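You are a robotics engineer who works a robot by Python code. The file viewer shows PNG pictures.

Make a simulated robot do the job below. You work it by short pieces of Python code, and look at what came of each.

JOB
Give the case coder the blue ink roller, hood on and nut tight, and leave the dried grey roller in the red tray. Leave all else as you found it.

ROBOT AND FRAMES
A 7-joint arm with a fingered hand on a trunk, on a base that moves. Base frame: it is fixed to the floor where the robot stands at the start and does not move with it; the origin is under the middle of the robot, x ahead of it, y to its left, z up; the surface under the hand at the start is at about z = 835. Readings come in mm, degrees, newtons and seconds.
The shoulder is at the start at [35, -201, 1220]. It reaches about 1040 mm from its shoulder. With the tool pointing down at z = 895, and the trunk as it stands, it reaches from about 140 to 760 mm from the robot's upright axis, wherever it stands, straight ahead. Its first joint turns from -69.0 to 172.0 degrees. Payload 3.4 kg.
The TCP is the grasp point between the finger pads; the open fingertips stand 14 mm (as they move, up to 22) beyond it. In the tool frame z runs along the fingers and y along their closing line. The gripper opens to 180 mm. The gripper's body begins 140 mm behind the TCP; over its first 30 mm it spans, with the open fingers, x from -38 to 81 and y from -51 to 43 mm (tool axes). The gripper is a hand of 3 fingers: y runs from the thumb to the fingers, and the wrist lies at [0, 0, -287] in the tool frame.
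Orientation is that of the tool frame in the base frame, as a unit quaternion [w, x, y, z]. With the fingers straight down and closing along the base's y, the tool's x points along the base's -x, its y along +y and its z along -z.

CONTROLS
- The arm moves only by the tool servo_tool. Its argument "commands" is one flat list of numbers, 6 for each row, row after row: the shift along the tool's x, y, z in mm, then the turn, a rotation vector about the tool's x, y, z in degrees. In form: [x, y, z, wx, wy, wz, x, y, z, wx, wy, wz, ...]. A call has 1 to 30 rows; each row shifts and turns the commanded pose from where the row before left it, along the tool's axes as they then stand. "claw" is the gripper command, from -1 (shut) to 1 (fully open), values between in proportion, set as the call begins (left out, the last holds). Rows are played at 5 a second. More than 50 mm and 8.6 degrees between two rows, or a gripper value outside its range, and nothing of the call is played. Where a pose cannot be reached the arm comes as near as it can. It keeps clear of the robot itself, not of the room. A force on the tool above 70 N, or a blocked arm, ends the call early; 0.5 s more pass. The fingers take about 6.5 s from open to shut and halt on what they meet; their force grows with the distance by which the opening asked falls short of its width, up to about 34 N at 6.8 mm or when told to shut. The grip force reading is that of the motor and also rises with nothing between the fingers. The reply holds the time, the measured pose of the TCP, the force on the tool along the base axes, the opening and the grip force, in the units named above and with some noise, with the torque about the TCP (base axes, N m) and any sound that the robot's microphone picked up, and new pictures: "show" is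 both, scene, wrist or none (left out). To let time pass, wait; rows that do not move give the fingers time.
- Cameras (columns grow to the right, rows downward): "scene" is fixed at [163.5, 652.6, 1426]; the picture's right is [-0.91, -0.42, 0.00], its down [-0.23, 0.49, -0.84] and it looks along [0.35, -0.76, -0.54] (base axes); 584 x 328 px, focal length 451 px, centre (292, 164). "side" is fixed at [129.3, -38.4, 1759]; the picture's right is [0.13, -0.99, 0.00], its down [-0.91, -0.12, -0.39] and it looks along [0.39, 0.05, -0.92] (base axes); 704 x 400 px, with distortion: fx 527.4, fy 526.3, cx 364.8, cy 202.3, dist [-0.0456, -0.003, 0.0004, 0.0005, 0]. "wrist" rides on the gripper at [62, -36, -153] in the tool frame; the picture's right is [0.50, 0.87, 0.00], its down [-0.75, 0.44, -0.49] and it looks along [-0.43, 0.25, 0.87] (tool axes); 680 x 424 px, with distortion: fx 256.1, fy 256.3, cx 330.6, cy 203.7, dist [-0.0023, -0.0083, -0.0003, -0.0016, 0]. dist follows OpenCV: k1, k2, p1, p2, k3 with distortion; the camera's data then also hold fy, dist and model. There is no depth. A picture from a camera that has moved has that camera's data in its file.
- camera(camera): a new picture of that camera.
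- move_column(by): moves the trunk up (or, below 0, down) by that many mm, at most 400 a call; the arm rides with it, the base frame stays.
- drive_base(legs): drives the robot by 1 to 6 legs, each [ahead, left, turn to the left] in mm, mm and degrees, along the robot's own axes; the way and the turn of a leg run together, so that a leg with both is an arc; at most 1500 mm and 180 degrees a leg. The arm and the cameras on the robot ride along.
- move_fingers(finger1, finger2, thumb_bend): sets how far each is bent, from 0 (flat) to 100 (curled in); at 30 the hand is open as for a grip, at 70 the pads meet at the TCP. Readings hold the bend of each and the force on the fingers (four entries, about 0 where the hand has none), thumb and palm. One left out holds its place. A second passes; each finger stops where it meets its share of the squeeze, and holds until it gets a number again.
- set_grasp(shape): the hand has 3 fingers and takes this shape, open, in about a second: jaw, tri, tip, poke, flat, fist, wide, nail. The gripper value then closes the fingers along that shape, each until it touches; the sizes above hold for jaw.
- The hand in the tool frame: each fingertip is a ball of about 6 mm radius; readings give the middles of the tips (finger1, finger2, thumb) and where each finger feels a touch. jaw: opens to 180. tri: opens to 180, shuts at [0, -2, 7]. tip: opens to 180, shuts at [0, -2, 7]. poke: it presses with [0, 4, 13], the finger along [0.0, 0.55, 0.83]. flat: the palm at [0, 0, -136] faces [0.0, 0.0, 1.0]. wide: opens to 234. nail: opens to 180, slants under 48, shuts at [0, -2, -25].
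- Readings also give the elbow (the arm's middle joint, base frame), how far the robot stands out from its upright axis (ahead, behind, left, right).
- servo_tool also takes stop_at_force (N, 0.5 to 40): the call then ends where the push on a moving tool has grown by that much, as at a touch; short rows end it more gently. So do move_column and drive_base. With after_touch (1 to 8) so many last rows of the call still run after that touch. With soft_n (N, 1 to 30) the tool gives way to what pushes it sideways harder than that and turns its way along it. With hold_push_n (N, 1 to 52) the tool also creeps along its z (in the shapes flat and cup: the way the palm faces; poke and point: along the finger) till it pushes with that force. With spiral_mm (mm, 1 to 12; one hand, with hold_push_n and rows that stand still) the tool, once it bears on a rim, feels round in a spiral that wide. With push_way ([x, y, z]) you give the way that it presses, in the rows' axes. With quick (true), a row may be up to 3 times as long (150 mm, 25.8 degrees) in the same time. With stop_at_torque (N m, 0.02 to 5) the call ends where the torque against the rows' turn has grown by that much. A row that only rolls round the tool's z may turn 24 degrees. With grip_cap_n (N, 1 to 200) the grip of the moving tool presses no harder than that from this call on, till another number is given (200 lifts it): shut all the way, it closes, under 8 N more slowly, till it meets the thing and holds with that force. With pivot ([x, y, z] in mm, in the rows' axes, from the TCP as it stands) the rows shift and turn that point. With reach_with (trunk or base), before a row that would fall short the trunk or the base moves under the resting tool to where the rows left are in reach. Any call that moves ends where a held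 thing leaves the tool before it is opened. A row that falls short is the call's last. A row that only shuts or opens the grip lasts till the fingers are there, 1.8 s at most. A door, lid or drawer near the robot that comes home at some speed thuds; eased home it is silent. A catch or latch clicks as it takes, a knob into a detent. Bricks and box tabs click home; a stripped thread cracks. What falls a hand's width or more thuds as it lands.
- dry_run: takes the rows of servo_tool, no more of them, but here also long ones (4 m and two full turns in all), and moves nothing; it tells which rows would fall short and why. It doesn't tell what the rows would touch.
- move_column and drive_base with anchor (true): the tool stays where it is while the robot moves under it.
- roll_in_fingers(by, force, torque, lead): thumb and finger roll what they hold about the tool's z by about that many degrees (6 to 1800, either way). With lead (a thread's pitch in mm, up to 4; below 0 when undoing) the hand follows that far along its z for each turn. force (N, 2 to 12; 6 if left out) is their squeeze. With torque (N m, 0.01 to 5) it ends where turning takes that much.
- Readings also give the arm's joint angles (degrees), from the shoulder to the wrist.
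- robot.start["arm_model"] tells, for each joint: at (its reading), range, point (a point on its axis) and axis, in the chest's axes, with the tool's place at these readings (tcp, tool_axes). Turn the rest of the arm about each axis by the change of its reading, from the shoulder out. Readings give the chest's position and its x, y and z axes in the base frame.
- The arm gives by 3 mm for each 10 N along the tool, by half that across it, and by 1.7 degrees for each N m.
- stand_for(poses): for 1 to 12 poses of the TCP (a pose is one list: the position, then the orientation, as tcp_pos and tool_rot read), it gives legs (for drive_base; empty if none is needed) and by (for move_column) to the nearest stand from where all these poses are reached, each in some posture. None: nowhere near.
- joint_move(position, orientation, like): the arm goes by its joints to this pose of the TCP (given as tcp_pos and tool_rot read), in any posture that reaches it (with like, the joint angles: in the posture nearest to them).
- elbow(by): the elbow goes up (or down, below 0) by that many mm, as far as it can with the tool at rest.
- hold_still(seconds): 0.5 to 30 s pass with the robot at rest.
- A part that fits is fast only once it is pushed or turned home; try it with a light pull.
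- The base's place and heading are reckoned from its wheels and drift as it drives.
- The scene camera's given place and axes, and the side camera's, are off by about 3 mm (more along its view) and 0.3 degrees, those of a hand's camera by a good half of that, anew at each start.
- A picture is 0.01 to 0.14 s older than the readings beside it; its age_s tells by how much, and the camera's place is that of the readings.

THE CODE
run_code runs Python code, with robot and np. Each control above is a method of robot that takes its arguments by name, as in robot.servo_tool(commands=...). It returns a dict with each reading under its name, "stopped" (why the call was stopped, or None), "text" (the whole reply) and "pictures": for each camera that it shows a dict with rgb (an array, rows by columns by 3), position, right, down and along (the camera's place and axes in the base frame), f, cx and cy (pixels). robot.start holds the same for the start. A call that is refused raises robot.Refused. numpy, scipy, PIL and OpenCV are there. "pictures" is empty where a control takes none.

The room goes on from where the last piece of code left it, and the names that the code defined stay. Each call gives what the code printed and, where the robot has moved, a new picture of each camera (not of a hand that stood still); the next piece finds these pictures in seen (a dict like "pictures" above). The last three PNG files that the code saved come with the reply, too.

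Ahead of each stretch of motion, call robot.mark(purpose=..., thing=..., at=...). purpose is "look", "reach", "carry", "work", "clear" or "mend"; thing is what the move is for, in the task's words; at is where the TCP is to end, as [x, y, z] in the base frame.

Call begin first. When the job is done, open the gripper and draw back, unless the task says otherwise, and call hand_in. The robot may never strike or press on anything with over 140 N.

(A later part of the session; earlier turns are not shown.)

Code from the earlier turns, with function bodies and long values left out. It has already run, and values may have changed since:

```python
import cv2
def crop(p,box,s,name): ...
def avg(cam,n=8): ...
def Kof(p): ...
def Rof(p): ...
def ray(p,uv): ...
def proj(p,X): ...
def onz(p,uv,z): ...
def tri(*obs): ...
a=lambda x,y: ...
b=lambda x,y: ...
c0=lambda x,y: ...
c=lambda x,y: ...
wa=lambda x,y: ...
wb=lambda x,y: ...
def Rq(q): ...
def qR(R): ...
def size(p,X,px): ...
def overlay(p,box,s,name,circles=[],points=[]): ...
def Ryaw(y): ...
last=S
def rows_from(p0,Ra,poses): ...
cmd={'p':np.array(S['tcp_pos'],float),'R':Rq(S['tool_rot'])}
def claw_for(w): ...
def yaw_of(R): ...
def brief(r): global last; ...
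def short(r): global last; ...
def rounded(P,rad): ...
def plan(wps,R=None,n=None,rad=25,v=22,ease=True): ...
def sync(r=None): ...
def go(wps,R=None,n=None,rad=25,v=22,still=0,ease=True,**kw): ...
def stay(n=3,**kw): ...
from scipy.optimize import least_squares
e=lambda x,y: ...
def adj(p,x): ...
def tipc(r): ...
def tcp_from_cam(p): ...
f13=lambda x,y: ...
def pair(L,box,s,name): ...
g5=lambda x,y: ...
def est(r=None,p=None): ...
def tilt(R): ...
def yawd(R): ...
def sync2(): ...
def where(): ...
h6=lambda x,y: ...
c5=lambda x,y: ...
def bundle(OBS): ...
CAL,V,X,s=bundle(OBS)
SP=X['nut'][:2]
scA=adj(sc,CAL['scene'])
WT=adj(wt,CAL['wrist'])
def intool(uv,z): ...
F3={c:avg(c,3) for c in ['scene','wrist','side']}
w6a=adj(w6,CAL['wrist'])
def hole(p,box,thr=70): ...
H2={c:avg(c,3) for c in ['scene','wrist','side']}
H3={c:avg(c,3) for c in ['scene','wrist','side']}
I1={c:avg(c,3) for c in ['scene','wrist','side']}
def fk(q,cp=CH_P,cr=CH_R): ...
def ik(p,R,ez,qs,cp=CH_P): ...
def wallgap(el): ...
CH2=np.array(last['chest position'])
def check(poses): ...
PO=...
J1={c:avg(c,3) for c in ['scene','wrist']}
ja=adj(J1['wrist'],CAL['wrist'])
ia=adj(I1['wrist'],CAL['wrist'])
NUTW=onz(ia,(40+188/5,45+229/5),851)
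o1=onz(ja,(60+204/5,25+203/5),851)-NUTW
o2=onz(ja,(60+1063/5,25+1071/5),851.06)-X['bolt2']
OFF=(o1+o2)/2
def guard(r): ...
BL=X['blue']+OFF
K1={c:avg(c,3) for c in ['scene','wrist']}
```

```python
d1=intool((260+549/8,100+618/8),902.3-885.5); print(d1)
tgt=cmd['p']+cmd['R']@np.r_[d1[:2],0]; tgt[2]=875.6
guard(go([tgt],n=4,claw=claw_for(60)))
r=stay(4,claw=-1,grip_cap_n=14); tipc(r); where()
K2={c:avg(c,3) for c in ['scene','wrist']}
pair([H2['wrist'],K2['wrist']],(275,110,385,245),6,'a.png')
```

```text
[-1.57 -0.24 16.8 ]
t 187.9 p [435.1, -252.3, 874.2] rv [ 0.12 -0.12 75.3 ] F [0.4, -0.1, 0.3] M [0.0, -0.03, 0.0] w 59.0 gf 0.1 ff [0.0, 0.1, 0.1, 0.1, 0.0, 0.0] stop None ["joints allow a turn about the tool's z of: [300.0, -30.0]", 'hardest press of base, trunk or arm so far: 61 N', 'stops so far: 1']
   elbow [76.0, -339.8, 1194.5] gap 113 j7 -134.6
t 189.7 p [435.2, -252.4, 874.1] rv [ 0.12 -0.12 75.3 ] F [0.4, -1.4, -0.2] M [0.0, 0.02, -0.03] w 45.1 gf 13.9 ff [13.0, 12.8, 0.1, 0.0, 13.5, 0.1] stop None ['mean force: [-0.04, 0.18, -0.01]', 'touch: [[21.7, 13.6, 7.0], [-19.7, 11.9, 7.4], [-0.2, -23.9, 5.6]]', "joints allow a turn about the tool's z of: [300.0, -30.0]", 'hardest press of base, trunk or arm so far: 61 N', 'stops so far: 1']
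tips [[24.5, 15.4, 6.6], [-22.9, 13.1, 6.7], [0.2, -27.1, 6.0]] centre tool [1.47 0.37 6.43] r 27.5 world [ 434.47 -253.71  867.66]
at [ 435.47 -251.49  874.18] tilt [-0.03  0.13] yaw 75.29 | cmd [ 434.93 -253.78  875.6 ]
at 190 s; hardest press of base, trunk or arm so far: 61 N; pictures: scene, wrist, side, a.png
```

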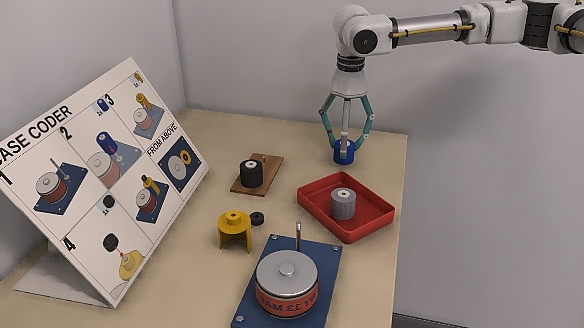

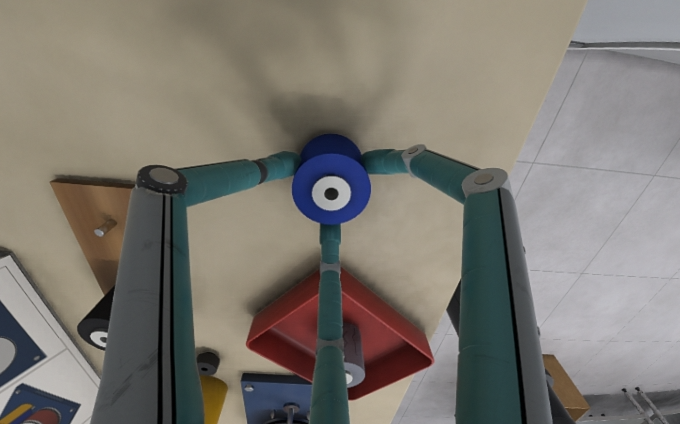

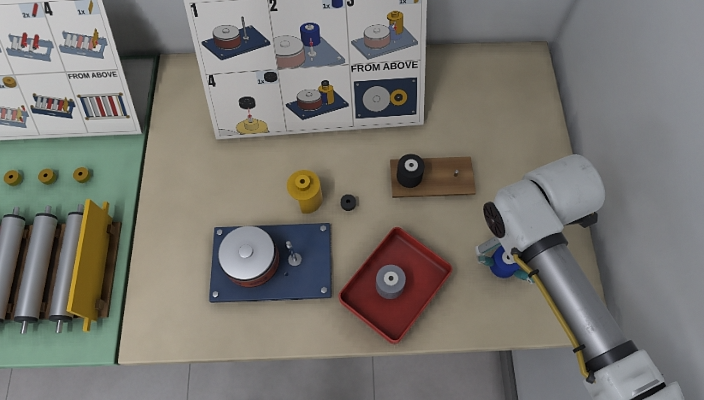

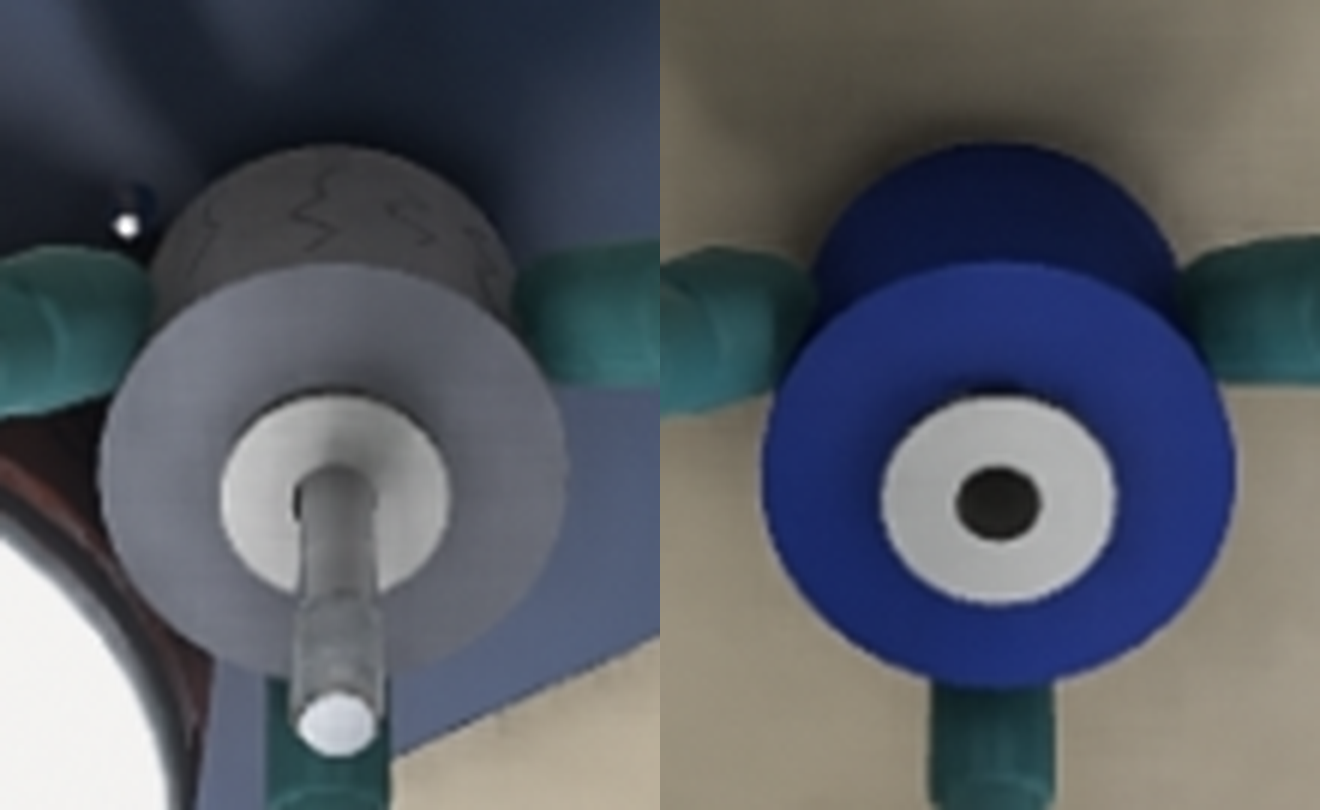

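```python
SPO=SP+OFF[:2]
robot.mark(purpose='carry',thing='blue ink roller',at=[float(SPO[0]),float(SPO[1]),891.5])
p=cmd['p']; t2=SPO-[0.3,0.8]
guard(go([[p[0],p[1],965],[*t2,1012],[*t2,990.5]],Ryaw(130),n=20,rad=[65,20],still=1)); where()
L1={c:avg(c,4) for c in ['scene','wrist','side']}
pair([H3['wrist'],L1['wrist']],(275,105,385,240),6,'a.png')
pair([H3['scene'],L1['scene']],(265,175,335,270),10,'b.png')
```

```text
t 194.3 p [388.4, 119.9, 990.5] rv [  0.     0.   130.35] F [-0.2, -0.8, -0.6] M [-0.02, -0.01, 0.02] w 45.1 gf 14.1 ff [13.0, 12.8, 0.0, 0.1, 13.5, 0.0] stop None ['touch: [[22.0, 13.0, 6.9], [-19.7, 11.8, 7.3], [-0.7, -23.9, 6.4]]', "joints allow a turn about the tool's z of: [310.0, -30.0]", 'hardest press of base, trunk or arm so far: 61 N', 'stops so far: 1']
   elbow [220.7, -207.1, 1235.0] gap 220 j7 -141.2
at [389.27 120.01 990.08] tilt [-0.01  0.04] yaw 130.39 | cmd [389.79 118.31 990.5 ]
at 194 s; hardest press of base, trunk or arm so far: 61 N; pictures: scene, wrist, side, a.png, b.png
```

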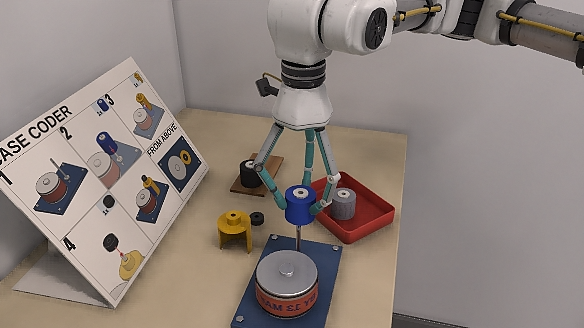

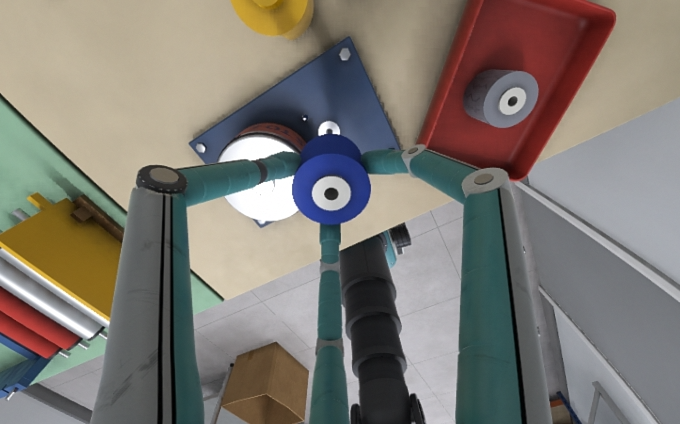

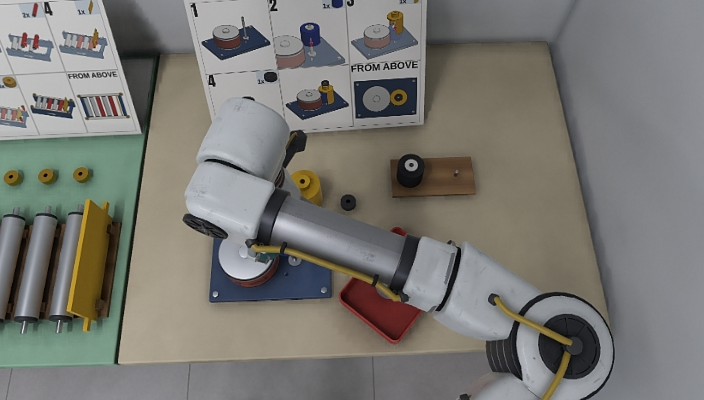

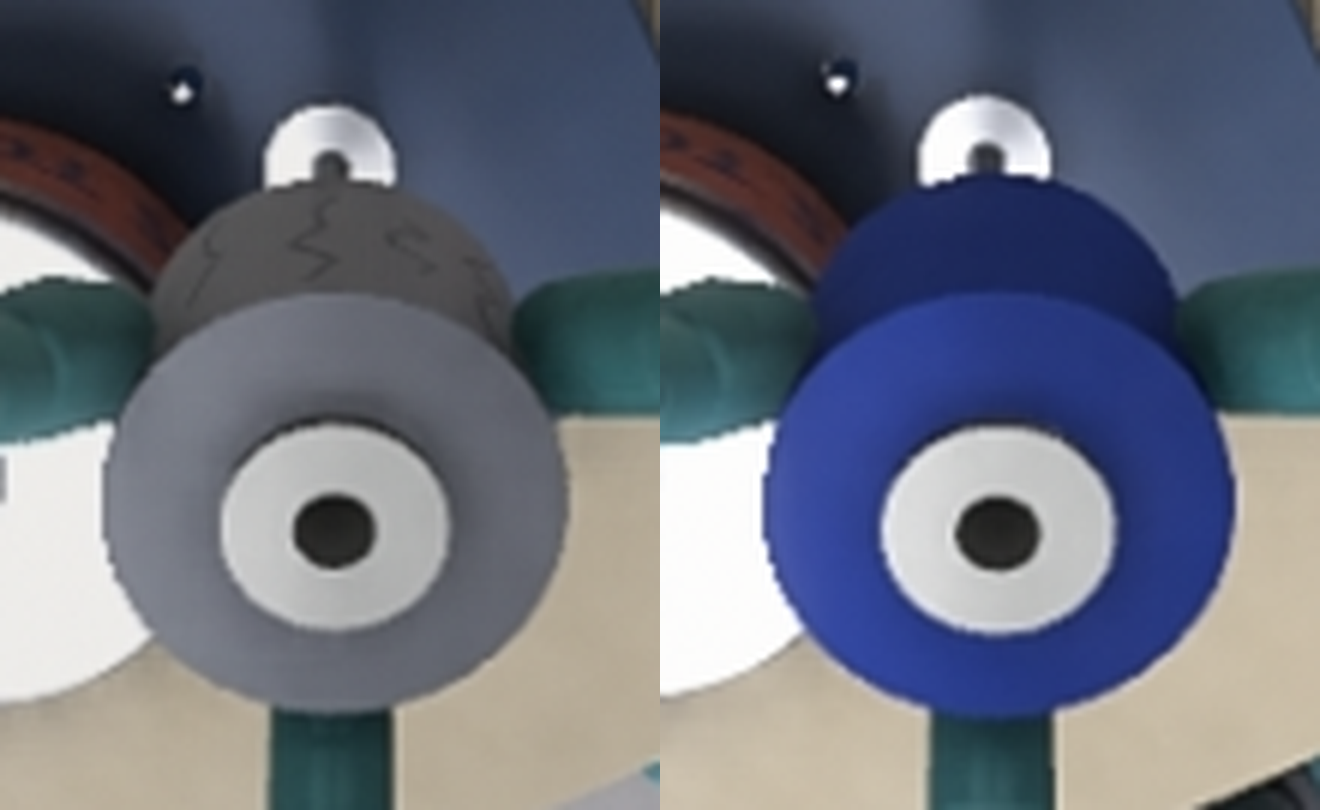

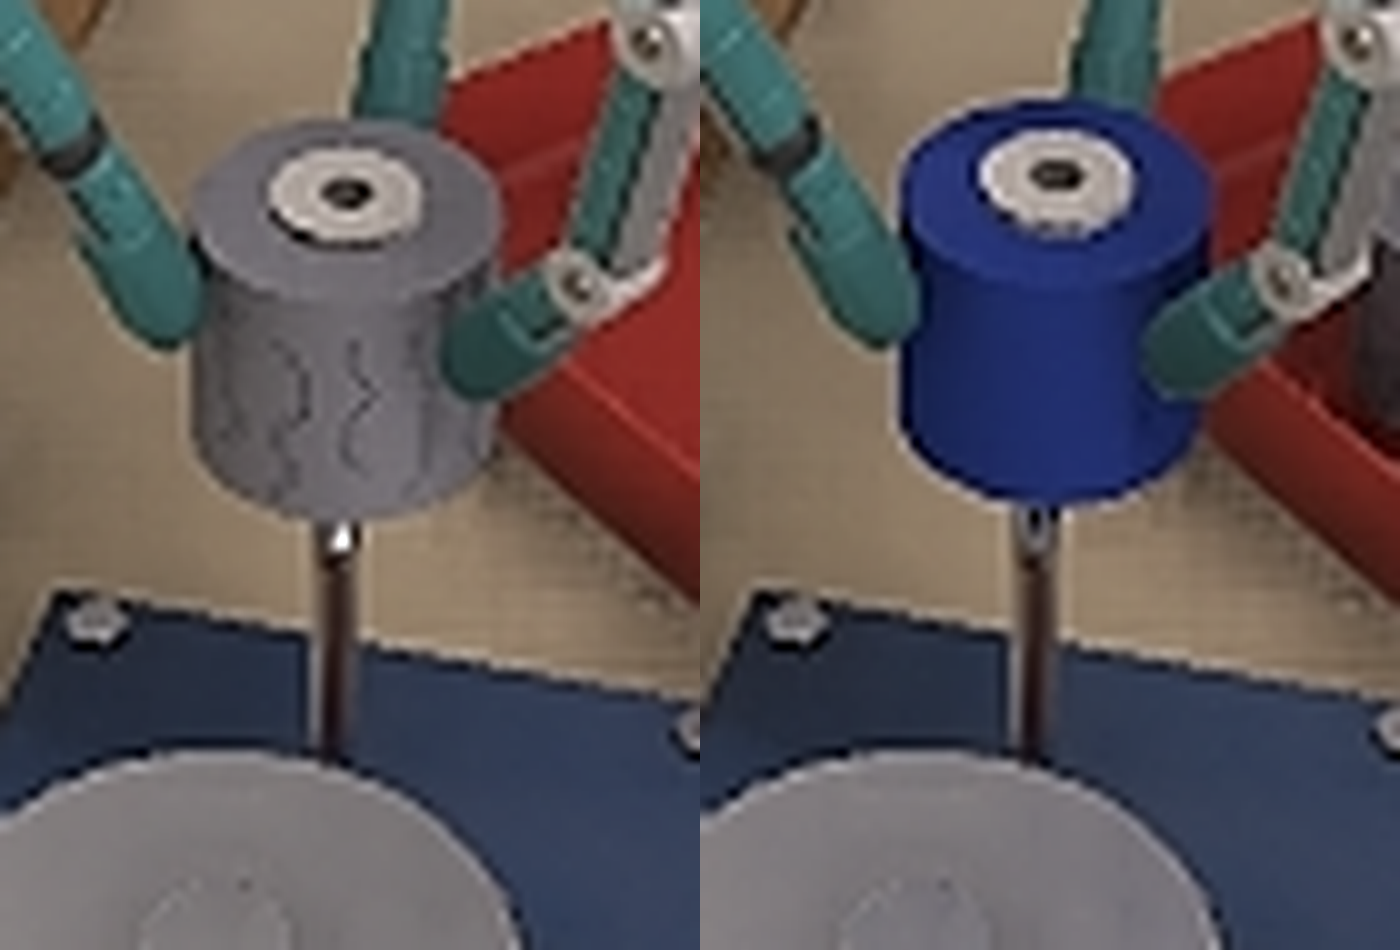

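```python
def gray(p): return cv2.cvtColor(p['rgb'],cv2.COLOR_RGB2GRAY)
def track(pa,pb,uvs,win=13):
    a_=np.array(uvs,np.float32).reshape(-1,1,2)-0.5
    def hp(p):
        g=gray(p).astype(np.float32); g=np.log(g+15); g=g-cv2.GaussianBlur(g,(0,0),5); return np.clip(128+g*110,0,255).astype(np.uint8)
    b_,st,er=cv2.calcOpticalFlowPyrLK(hp(pa),hp(pb),a_,None,winSize=(win,win),maxLevel=1,criteria=(3,50,0.001))
    return b_[:,0]+0.5
def pnp(p,Xs,uvs,sp=(3,3,1.0),sr=0.3,spx=0.25):
    def mk(x):
        q=adj(p,np.r_[0,0,0,x[3:]]); q['position']=q['position']+x[:3]; return q
    f=lambda x:np.r_[((proj(mk(x),Xs)-uvs)/spx).ravel(),x[:3]/sp,x[3:]/sr]
    s=least_squares(f,np.zeros(6),loss='soft_l1'); return mk(s.x),s.x,(proj(mk(s.x),Xs)-uvs)
def disc(p,uv,r,thr):
    x0,y0=int(uv[0]-r),int(uv[1]-r); g=p['rgb'][y0:y0+2*r+1,x0:x0+2*r+1].min(2).astype(np.float32)
    g=cv2.resize(g,None,fx=10,fy=10,interpolation=cv2.INTER_CUBIC); cs,_=cv2.findContours((g>thr).astype(np.uint8),cv2.RETR_LIST,cv2.CHAIN_APPROX_NONE)
    out=[]
    for c_ in sorted(cs,key=cv2.contourArea,reverse=True)[:2]:
        (x,y),(a_,b_),an=cv2.fitEllipse(c_); out.append(np.array([x0+(x+.5)/10,y0+(y+.5)/10,a_/10,b_/10]))
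    return out
crop(H3['wrist'],(180,25,420,235),6,'a.png')
for P_ in (H3,L1):
    print(disc(P_['wrist'],(331,193),23,150),disc(P_['scene'],(300,193.5),10,145 if P_ is H3 else 110))
```

```text
[array([330.58, 193.02,  33.41,  37.83]), array([330.85, 193.53,  13.44,  14.64])] [array([299.62, 194.4 ,   8.53,  14.8 ]), array([299.79, 194.31,   3.9 ,   6.07])]
[array([331.31, 193.37,  33.92,  38.48]), array([331.42, 193.95,  13.11,  14.67])] [array([300.83, 192.88,   9.63,  15.32]), array([300.76, 192.54,   3.41,   5.72])]
at 194 s; hardest press of base, trunk or arm so far: 61 N; pictures: a.png
```

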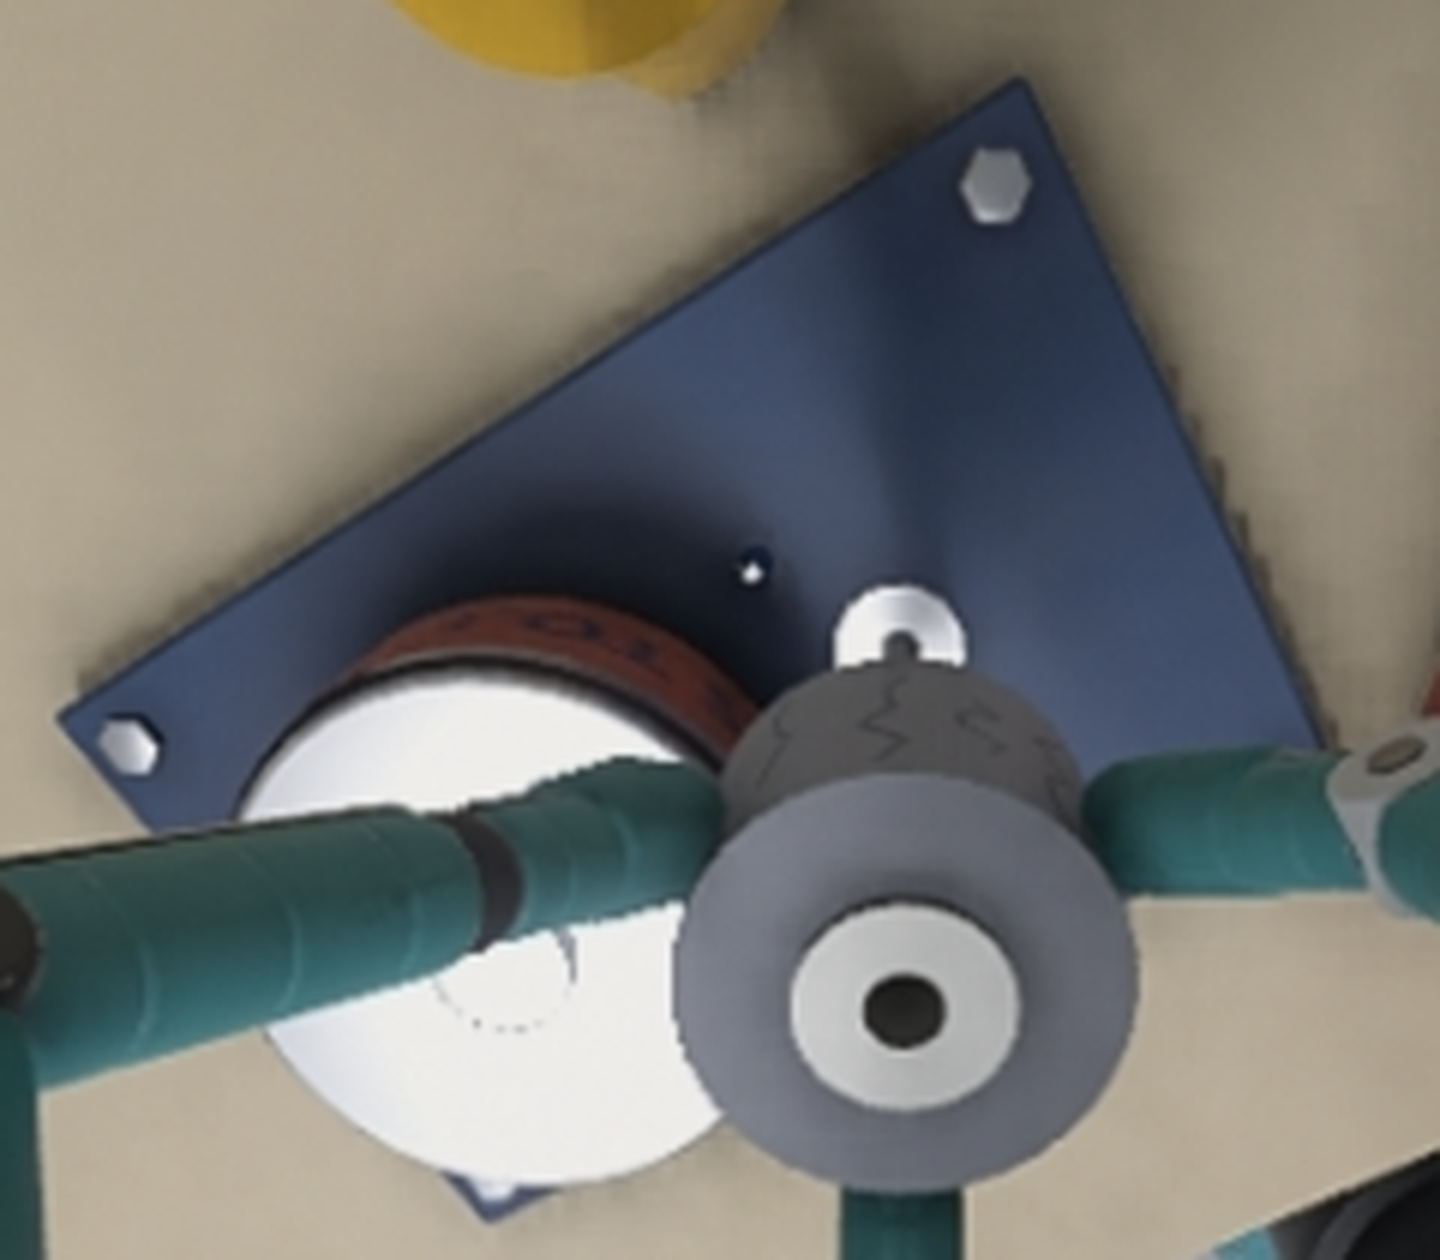

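```python
k6=lambda x,y:np.array([180+x/6,25+y/6])
REF,x_,res=pnp(adj(H3['wrist'],CAL['wrist']),np.array([X['bolt1'],X['bolt3'],[*SP,852]]),np.array([k6(996,186),k6(129,746),k6(900,648)]),sp=(.6,.6,.6),sr=0.07)
print('ref',x_,res)
FE=[(k6(996,186),851),(k6(1019,85),847),(k6(129,746),851),(k6(66,718),847),(k6(900,600),852),(k6(490,1212),847),((224,300),835),((520,180),868),((614,14),868),((273,342),0),((307,368),0),((225,405),300),((76,197),900),((34,188),880),((263,4),915),((268,37),901),((160,318),835)]
FE=[f for f in FE if tuple(f[0])!=(160,318)]
FU=np.array([f[0] for f in FE],float); FX=np.array([onz(REF,f[0],f[1]) for f in FE])
def locate(P_):
    uv=track(H3['wrist'],P_['wrist'],FU)
    p=adj(P_['wrist'],CAL['wrist']); p['position']=p['position']-OFF
    q,x,res=pnp(p,FX,uv,sr=0.4); print('flow',(uv-FU).round(1).tolist()); print('pnp',x,'rms',np.sqrt((res**2).mean()).round(2),'cam',q['position']-REF['position']); return q
q1=locate(L1)
g_=tri((REF,(330.85,193.53)),(scA,(299.72,194.33))); b_=tri((q1,(331.42,193.95)),(scA,(300.78,192.6)))
print('grey',g_,'blue',b_,'spindle',SP)
def tool_of(q):
    R=Rof(q).T@Rof(WT); return q['position']-R@WT['position'],R
for q in (REF,q1):
    t_,R_=tool_of(q); print(t_,tilt(R_),yawd(R_))
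print(intool((330.85,193.53),-10.8),intool((331.42,193.95),-11.5),intool((331.42,193.95),-12.5))
```

```text
ref [ 0.04  0.38 -0.01  0.    0.01  0.01] [[-0.14 -0.17]
 [ 0.09 -0.06]
 [-0.01  0.57]]
flow [[-1.0, -1.7], [-0.9, -1.3], [-0.7, -1.3], [-0.6, -1.2], [-0.8, -1.4], [-0.6, -1.0], [-0.5, -0.4], [-1.4, -1.4], [-1.3, -2.0], [0.0, 0.7], [-0.1, 0.7], [-0.1, 0.9], [-0.7, -0.9], [-0.6, -0.9], [-1.8, -2.2], [-0.4, -2.4]]
pnp [-1.46 -1.57  0.8  -0.12  0.16 -0.27] rms 0.24 cam [-2.19 -0.03  1.02]
grey (array([388.45, 122.  , 998.57]), [0.17, 0.17]) blue (array([ 387.19,  121.13, 1001.71]), [0.32, 0.32]) spindle [389.2  122.82]
[389.82 122.27 989.58] [-0.04  0.12] 130.15417033317394
[388.   122.1  990.41] [0.09 0.04] 130.10348716755803
[  0.13   0.57 -10.8 ] [  0.36   0.84 -11.5 ] [  0.81   0.58 -12.5 ]
at 194 s; hardest press of base, trunk or arm so far: 61 N; pictures: none, as the robot has not moved
```

```python
guard(go([cmd['p']+[1.6,1.3,-5.5]],n=2,still=1)); where()
L2={c:avg(c,4) for c in ['scene','wrist']}
def bore(P_):
    q=locate(P_); t_,R_=tool_of(q); hw=disc(P_['wrist'],(331,193),23,150)[1]
    Xt=t_+R_@intool(hw[:2],-11.3); us=proj(scA,Xt)[0]; hs=disc(P_['scene'],us,10,110)[1]
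    b_=tri((q,tuple(hw[:2])),(scA,tuple(hs[:2]))); print('tcp',t_,'hole px',hw,hs,'by tool',Xt,'tri',b_,'err',SP-(Xt[:2]+b_[0][:2])/2); return SP-(Xt[:2]+b_[0][:2])/2
err=bore(L2)
```

```text
t 195.2 p [390.3, 120.3, 984.8] rv [  0.     0.   130.35] F [0.3, 0.0, -0.3] M [-0.03, 0.01, -0.03] w 44.4 gf 13.8 ff [13.0, 12.4, 0.1, 0.0, 13.1, 0.0] stop None ['touch: [[23.1, 12.4, 7.0], [-19.0, 11.7, 6.9], [0.1, -25.0, 6.7]]', "joints allow a turn about the tool's z of: [310.0, -30.0]", 'hardest press of base, trunk or arm so far: 61 N', 'stops so far: 1']
   elbow [224.6, -205.7, 1233.3] gap 221 j7 -141.3
at [390.8  120.17 984.68] tilt [0.08 0.06] yaw 130.35 | cmd [391.39 119.61 985.  ]
flow [[0.0, -0.9], [0.1, -0.9], [-2.4, 0.3], [-2.4, 0.3], [-0.3, 0.4], [-1.5, 1.6], [-1.9, 2.1], [1.2, 1.7], [4.0, -0.4], [-0.9, 1.1], [-0.9, 1.3], [-1.6, 1.4], [-4.4, 0.5], [-5.0, 0.8], [-2.1, -2.3], [-3.6, -2.3]]
pnp [-1.23 -1.31  0.47  0.05 -0.02 -0.04] rms 0.4 cam [-1.36 -0.08 -4.21]
tcp [388.76 121.94 985.18] hole px [330.62 192.85  13.23  14.85] [299.44 195.25   3.37   5.58] by tool [389.13 121.34 996.48] tri (array([389.02, 121.37, 996.23]), [0.0, 0.0]) err [0.13 1.47]
at 195 s; hardest press of base, trunk or arm so far: 61 N; pictures: scene, wrist, side
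```

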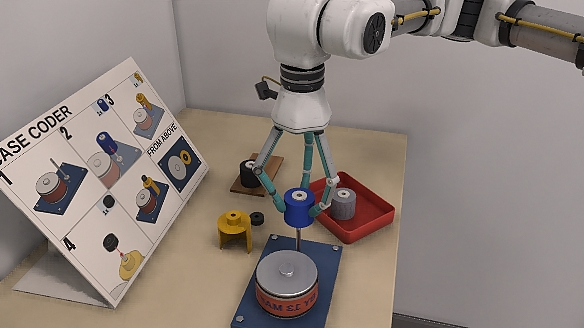

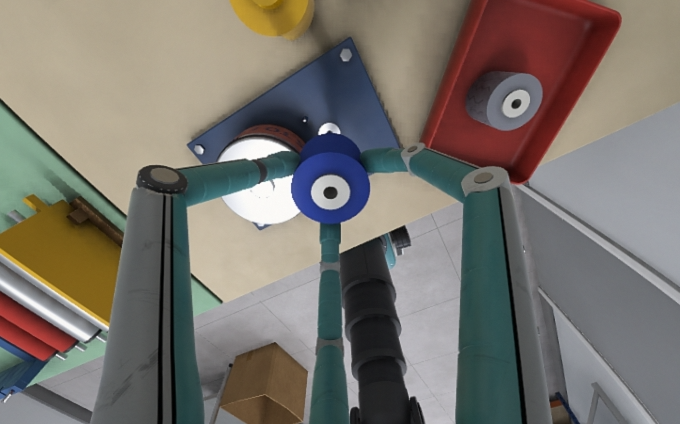

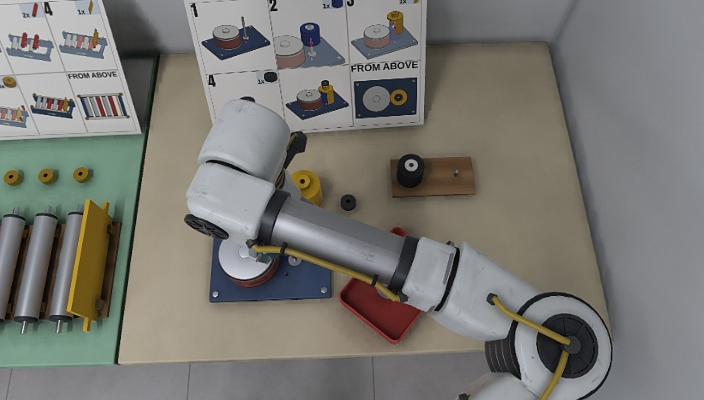

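```python
guard(go([cmd['p']+[0.1,1.2,-1.5]],n=1,still=1))
L3={c:avg(c,4) for c in ['scene','wrist']}
err=bore(L3)
if np.linalg.norm(err)<0.9:
    r=guard(go([cmd['p']+[err[0]*.5,err[1]*.5,-2],cmd['p']+[err[0]*.5,err[1]*.5,-14]],n=7,rad=0.1,ease=False,stop_at_force=3.5)); where()
```

```text
t 195.8 p [390.5, 122.5, 984.2] rv [  0.     0.   130.35] F [0.2, -0.1, -1.0] M [0.03, -0.01, 0.01] w 44.4 gf 14.1 ff [13.0, 12.4, 0.1, 0.1, 13.0, 0.1] stop None ['touch: [[21.8, 12.0, 6.6], [-19.1, 11.6, 7.3], [0.7, -25.4, 7.0]]', "joints allow a turn about the tool's z of: [310.0, -30.0]", 'hardest press of base, trunk or arm so far: 61 N', 'stops so far: 1']
   elbow [221.4, -202.2, 1234.0] gap 225 j7 -141.2
flow [[1.5, -1.1], [1.4, -1.2], [-1.5, 0.0], [-1.6, 0.0], [0.8, 0.2], [-0.7, 1.4], [-1.3, 2.0], [2.0, 1.8], [5.7, -0.7], [-0.9, 1.0], [-0.9, 1.1], [-1.6, 1.3], [-4.0, 0.4], [-4.6, 0.5], [-1.3, -3.3], [-3.9, -3.1]]
pnp [ 0.06 -2.05  1.38  0.07  0.01 -0.03] rms 0.72 cam [-1.17  1.18 -4.6 ]
tcp [388.89 123.18 984.81] hole px [330.91 193.13  13.43  14.94] [299.23 195.62   3.43   5.74] by tool [389.01 122.47 996.11] tri (array([388.99, 122.41, 996.18]), [0.07, 0.07]) err [0.2  0.38]
t 197.6 p [390.5, 122.2, 969.7] rv [  0.     0.   130.35] F [-0.3, -0.3, -1.5] M [-0.03, 0.04, 0.0] w 44.4 gf 13.9 ff [12.9, 13.1, 0.1, 0.1, 12.7, 0.0] stop None ['touch: [[21.6, 11.8, 7.3], [-19.0, 11.3, 7.0], [-0.2, -25.3, 7.3]]', "joints allow a turn about the tool's z of: [310.0, -30.0]", 'hardest press of base, trunk or arm so far: 61 N', 'stops so far: 1']
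   elbow [221.8, -202.3, 1224.8] gap 225 j7 -141.2
at [390.49 122.36 970.01] tilt [0.09 0.02] yaw 130.39 | cmd [391.59 121.   969.5 ]
at 198 s; hardest press of base, trunk or arm so far: 61 N; pictures: scene, wrist, side
```

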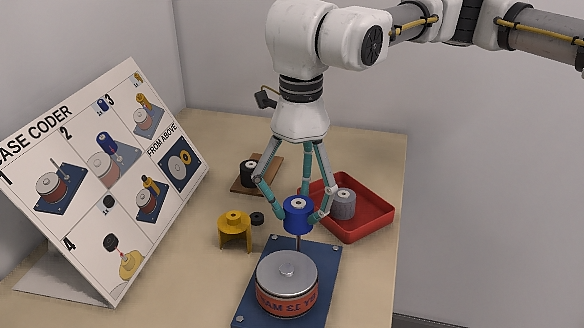

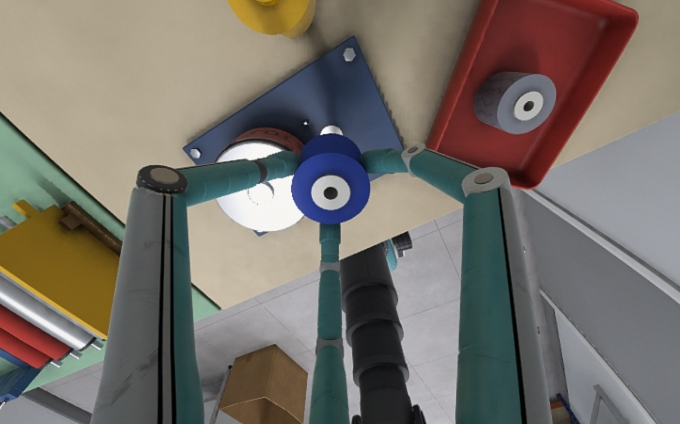

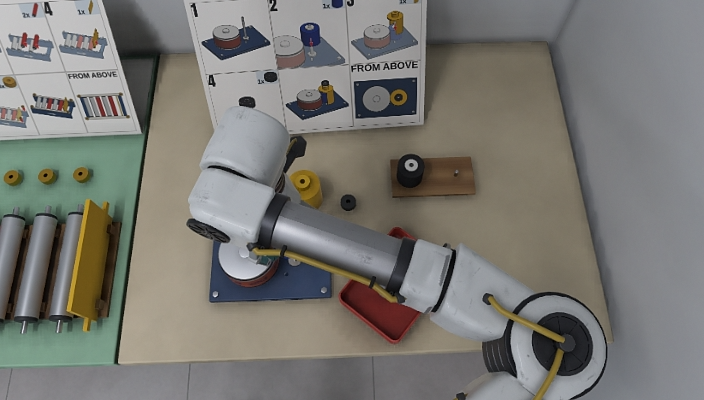

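```python
def down(steps,**kw):
    poses=[];p=cmd['p'].copy()
    for s_ in steps: p=p+[0,0,-s_]; poses.append((p,cmd['R']))
    r=robot.servo_tool(commands=rows_from(cmd['p'],cmd['R'],poses),**kw); cmd['p']=p; return guard(short(r))
r=down([5]*14+[3,2]+[1.5]*6,stop_at_force=5); p_,_=where()
M1={c:avg(c,3) for c in ['scene','wrist']}
pair([H2['wrist'],M1['wrist']],(275,110,385,245),6,'a.png')
pair([H2['scene'],M1['scene']],(265,195,335,270),10,'b.png')
```

```text
t 198.8 p [390.1, 121.3, 965.7] rv [  0.     0.   130.35] F [-0.9, -0.5, -1.3] M [-0.02, 0.0, 0.01] w 45.1 gf 14.0 ff [13.1, 13.7, 0.0, 0.0, 13.3, 0.0] stop stopped in row 3: the force on the tool changed by as much as was asked; the commanded pose now lies on the row's line, as far along as the tool got ['touch: [[22.2, 11.4, 6.2], [-19.3, 11.6, 7.1], [-0.1, -25.7, 6.8]]', "joints allow a turn about the tool's z of: [310.0, -30.0]", 'hardest press of base, trunk or arm so far: 61 N', 'stops so far: 1', "stopped in row 3: the force on the tool changed by as much as was asked; the commanded pose now lies on the row's line, as far along as the tool got"]
   elbow [222.0, -201.2, 1222.5] gap 226 j7 -141.3
at [391.01 121.62 965.6 ] tilt [0.05 0.02] yaw 130.35 | cmd [391.59 121.   885.5 ]
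at 199 s; hardest press of base, trunk or arm so far: 61 N; pictures: scene, wrist, side, a.png, b.png
```

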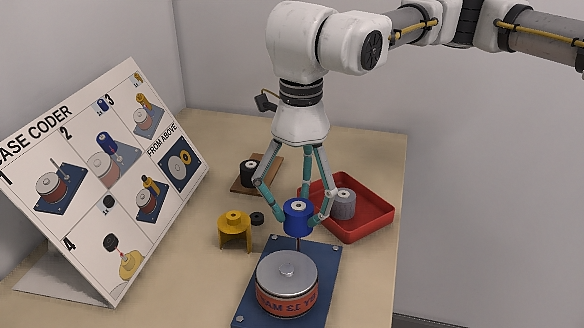

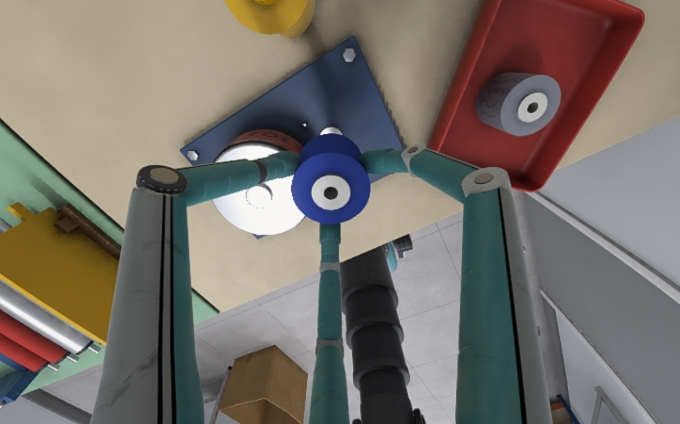

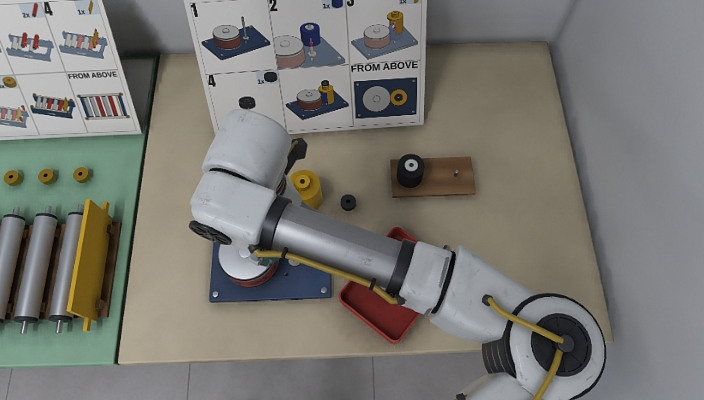

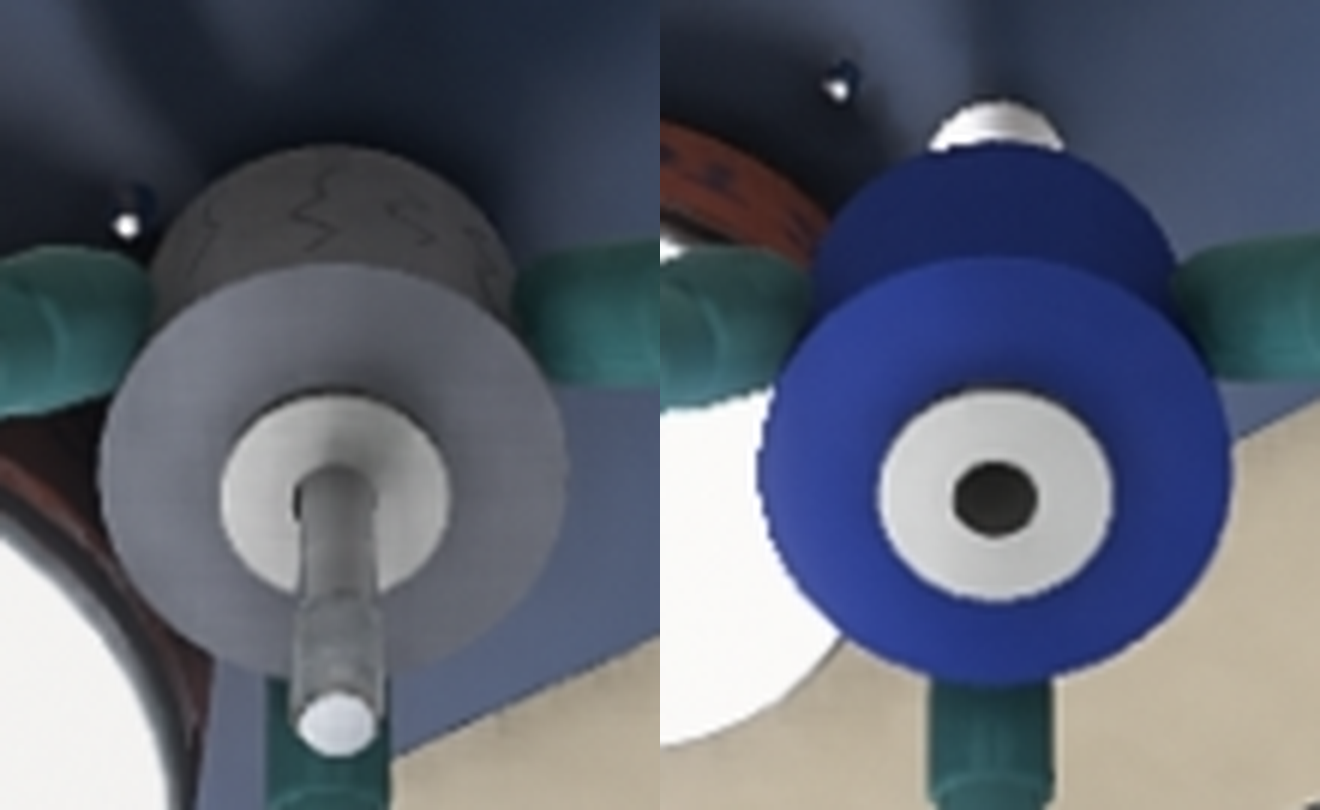

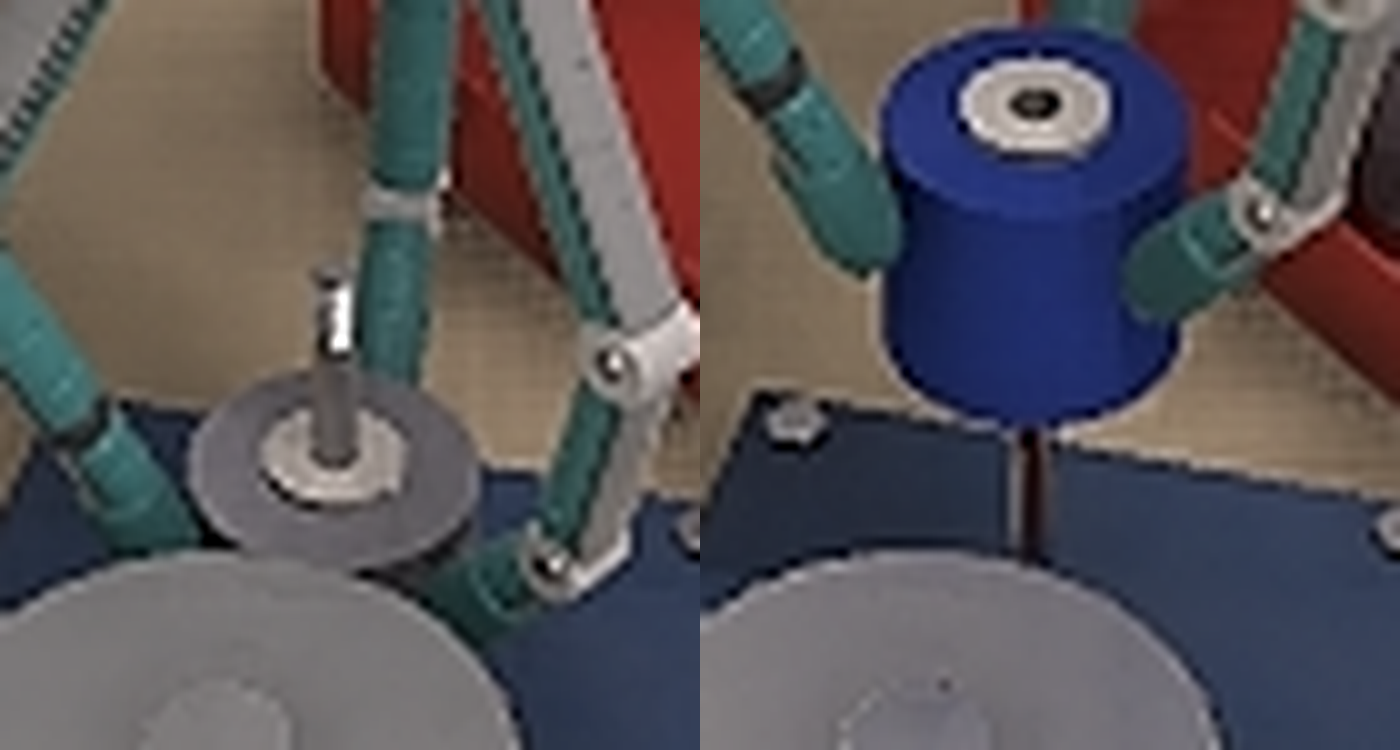

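```python
def hp(p):
    g=gray(p).astype(np.float32); g=np.log(g+15); g=g-cv2.GaussianBlur(g,(0,0),5); return np.clip(128+g*110,0,255).astype(np.uint8)
def locate(P_,ref=None):
    rp,U,XX=ref or (H3['wrist'],FU[:-2],FX[:-2])
    p=adj(P_['wrist'],CAL['wrist']); p['position']=p['position']-OFF; q=p
    for it in range(2):
        a_=np.array(U,np.float32).reshape(-1,1,2)-0.5; g0=proj(q,XX).astype(np.float32).reshape(-1,1,2)-0.5
        b_,st,er=cv2.calcOpticalFlowPyrLK(hp(rp),hp(P_['wrist']),a_,g0.copy(),winSize=(13,13),maxLevel=1-it,criteria=(3,50,0.001),flags=cv2.OPTFLOW_USE_INITIAL_FLOW)
        uv=b_[:,0]+0.5; ok=(st[:,0]==1)&(np.linalg.norm(b_-g0,axis=2)[:,0]<(6 if it==0 else 1.5))
        q,x,res=pnp(p,XX[ok],uv[ok],sr=0.3)
    print('pnp n',ok.sum(),x,'rms',np.sqrt((res**2).mean()).round(2)); return q
OFF=np.array([1.7,-1.5,0])
err=bore(L3); err=bore(M1)
_o=OFF; OFF=np.zeros(3); qF3=locate(F3); OFF=_o
print('hood reference tcp',tool_of(qF3)[0])
```

```text
pnp n 14 [ 1.08  0.52  1.43  0.08 -0.03 -0.04] rms 0.25
tcp [389.03 123.43 984.87] hole px [330.91 193.13  13.43  14.94] [299.23 195.62   3.43   5.74] by tool [389.16 122.73 996.17] tri (array([389.04, 122.61, 996.24]), [0.19, 0.19]) err [0.1  0.15]
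pnp n 13 [-0.54  0.55 -0.04 -0.02  0.07  0.05] rms 0.34
tcp [389.54 123.73 965.53] hole px [330.95 193.18  13.41  14.78] [298.61 205.41   3.47   5.52] by tool [389.61 123.01 976.83] tri (array([389.56, 123.  , 976.75]), [0.02, 0.02]) err [-0.38 -0.18]
pnp n 12 [ 0.2   1.07  0.83 -0.02 -0.02  0.07] rms 0.33
hood reference tcp [388.92 122.98 969.37]
at 199 s; hardest press of base, trunk or arm so far: 61 N; pictures: none, as the robot has not moved
```

```python
cmd['p']=np.array([390.7,121.9,965.6]); cmd['R']=Ryaw(130.35)
poses=[(cmd['p']+[-0.6,-0.3,-dz],cmd['R']) for dz in (-0.2,0.3,1.2,2.4,4,6)]
r=robot.servo_tool(commands=rows_from(cmd['p'],cmd['R'],poses),stop_at_force=5); cmd['p']=poses[-1][0]; guard(short(r)); where()
if r['stopped'] is None:
    r=down([5]*12+[3,2]+[1.5]*6,stop_at_force=5); where()
M2={c:avg(c,3) for c in ['scene','wrist']}
pair([H2['wrist'],M2['wrist']],(275,110,385,245),6,'a.png')
pair([H2['scene'],M2['scene']],(265,195,335,270),10,'b.png')
```

```text
t 200.3 p [389.2, 121.7, 961.8] rv [  0.     0.   130.35] F [0.8, -1.4, -0.2] M [-0.02, 0.01, -0.01] w 45.1 gf 14.4 ff [12.9, 13.4, 0.0, 0.0, 14.0, 0.0] stop None ['touch: [[22.0, 12.3, 6.9], [-18.1, 10.7, 6.6], [1.2, -24.9, 7.2]]', "joints allow a turn about the tool's z of: [310.0, -30.0]", 'hardest press of base, trunk or arm so far: 61 N', 'stops so far: 1']
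   elbow [221.3, -200.2, 1217.3] gap 227 j7 -141.1
at [389.53 122.19 960.45] tilt [0.06 0.04] yaw 130.37 | cmd [390.1 121.6 959.6]
t 204.9 p [390.5, 121.7, 889.6] rv [  0.     0.   130.35] F [-0.7, -0.4, 1.6] M [-0.03, 0.01, -0.04] w 45.1 gf 13.9 ff [12.8, 14.1, 0.0, 0.1, 13.9, 0.0] stop stopped in row 20: the force on the tool changed by as much as was asked; the commanded pose now lies on the row's line, as far along as the tool got ['touch: [[21.6, 12.3, 7.0], [-19.7, 10.8, 7.4], [-0.9, -25.5, 7.1]]', "joints allow a turn about the tool's z of: [320.0, -30.0]", 'hardest press of base, trunk or arm so far: 61 N', 'stops so far: 1', "stopped in row 20: the force on the tool changed by as much as was asked; the commanded pose now lies on the row's line, as far along as the tool got"]
   elbow [219.4, -203.3, 1180.3] gap 224 j7 -141.8
at [390.45 122.16 889.35] tilt [0.05 0.03] yaw 130.38 | cmd [390.1 121.6 885.6]
at 205 s; hardest press of base, trunk or arm so far: 61 N; pictures: scene, wrist, side, a.png, b.png
```

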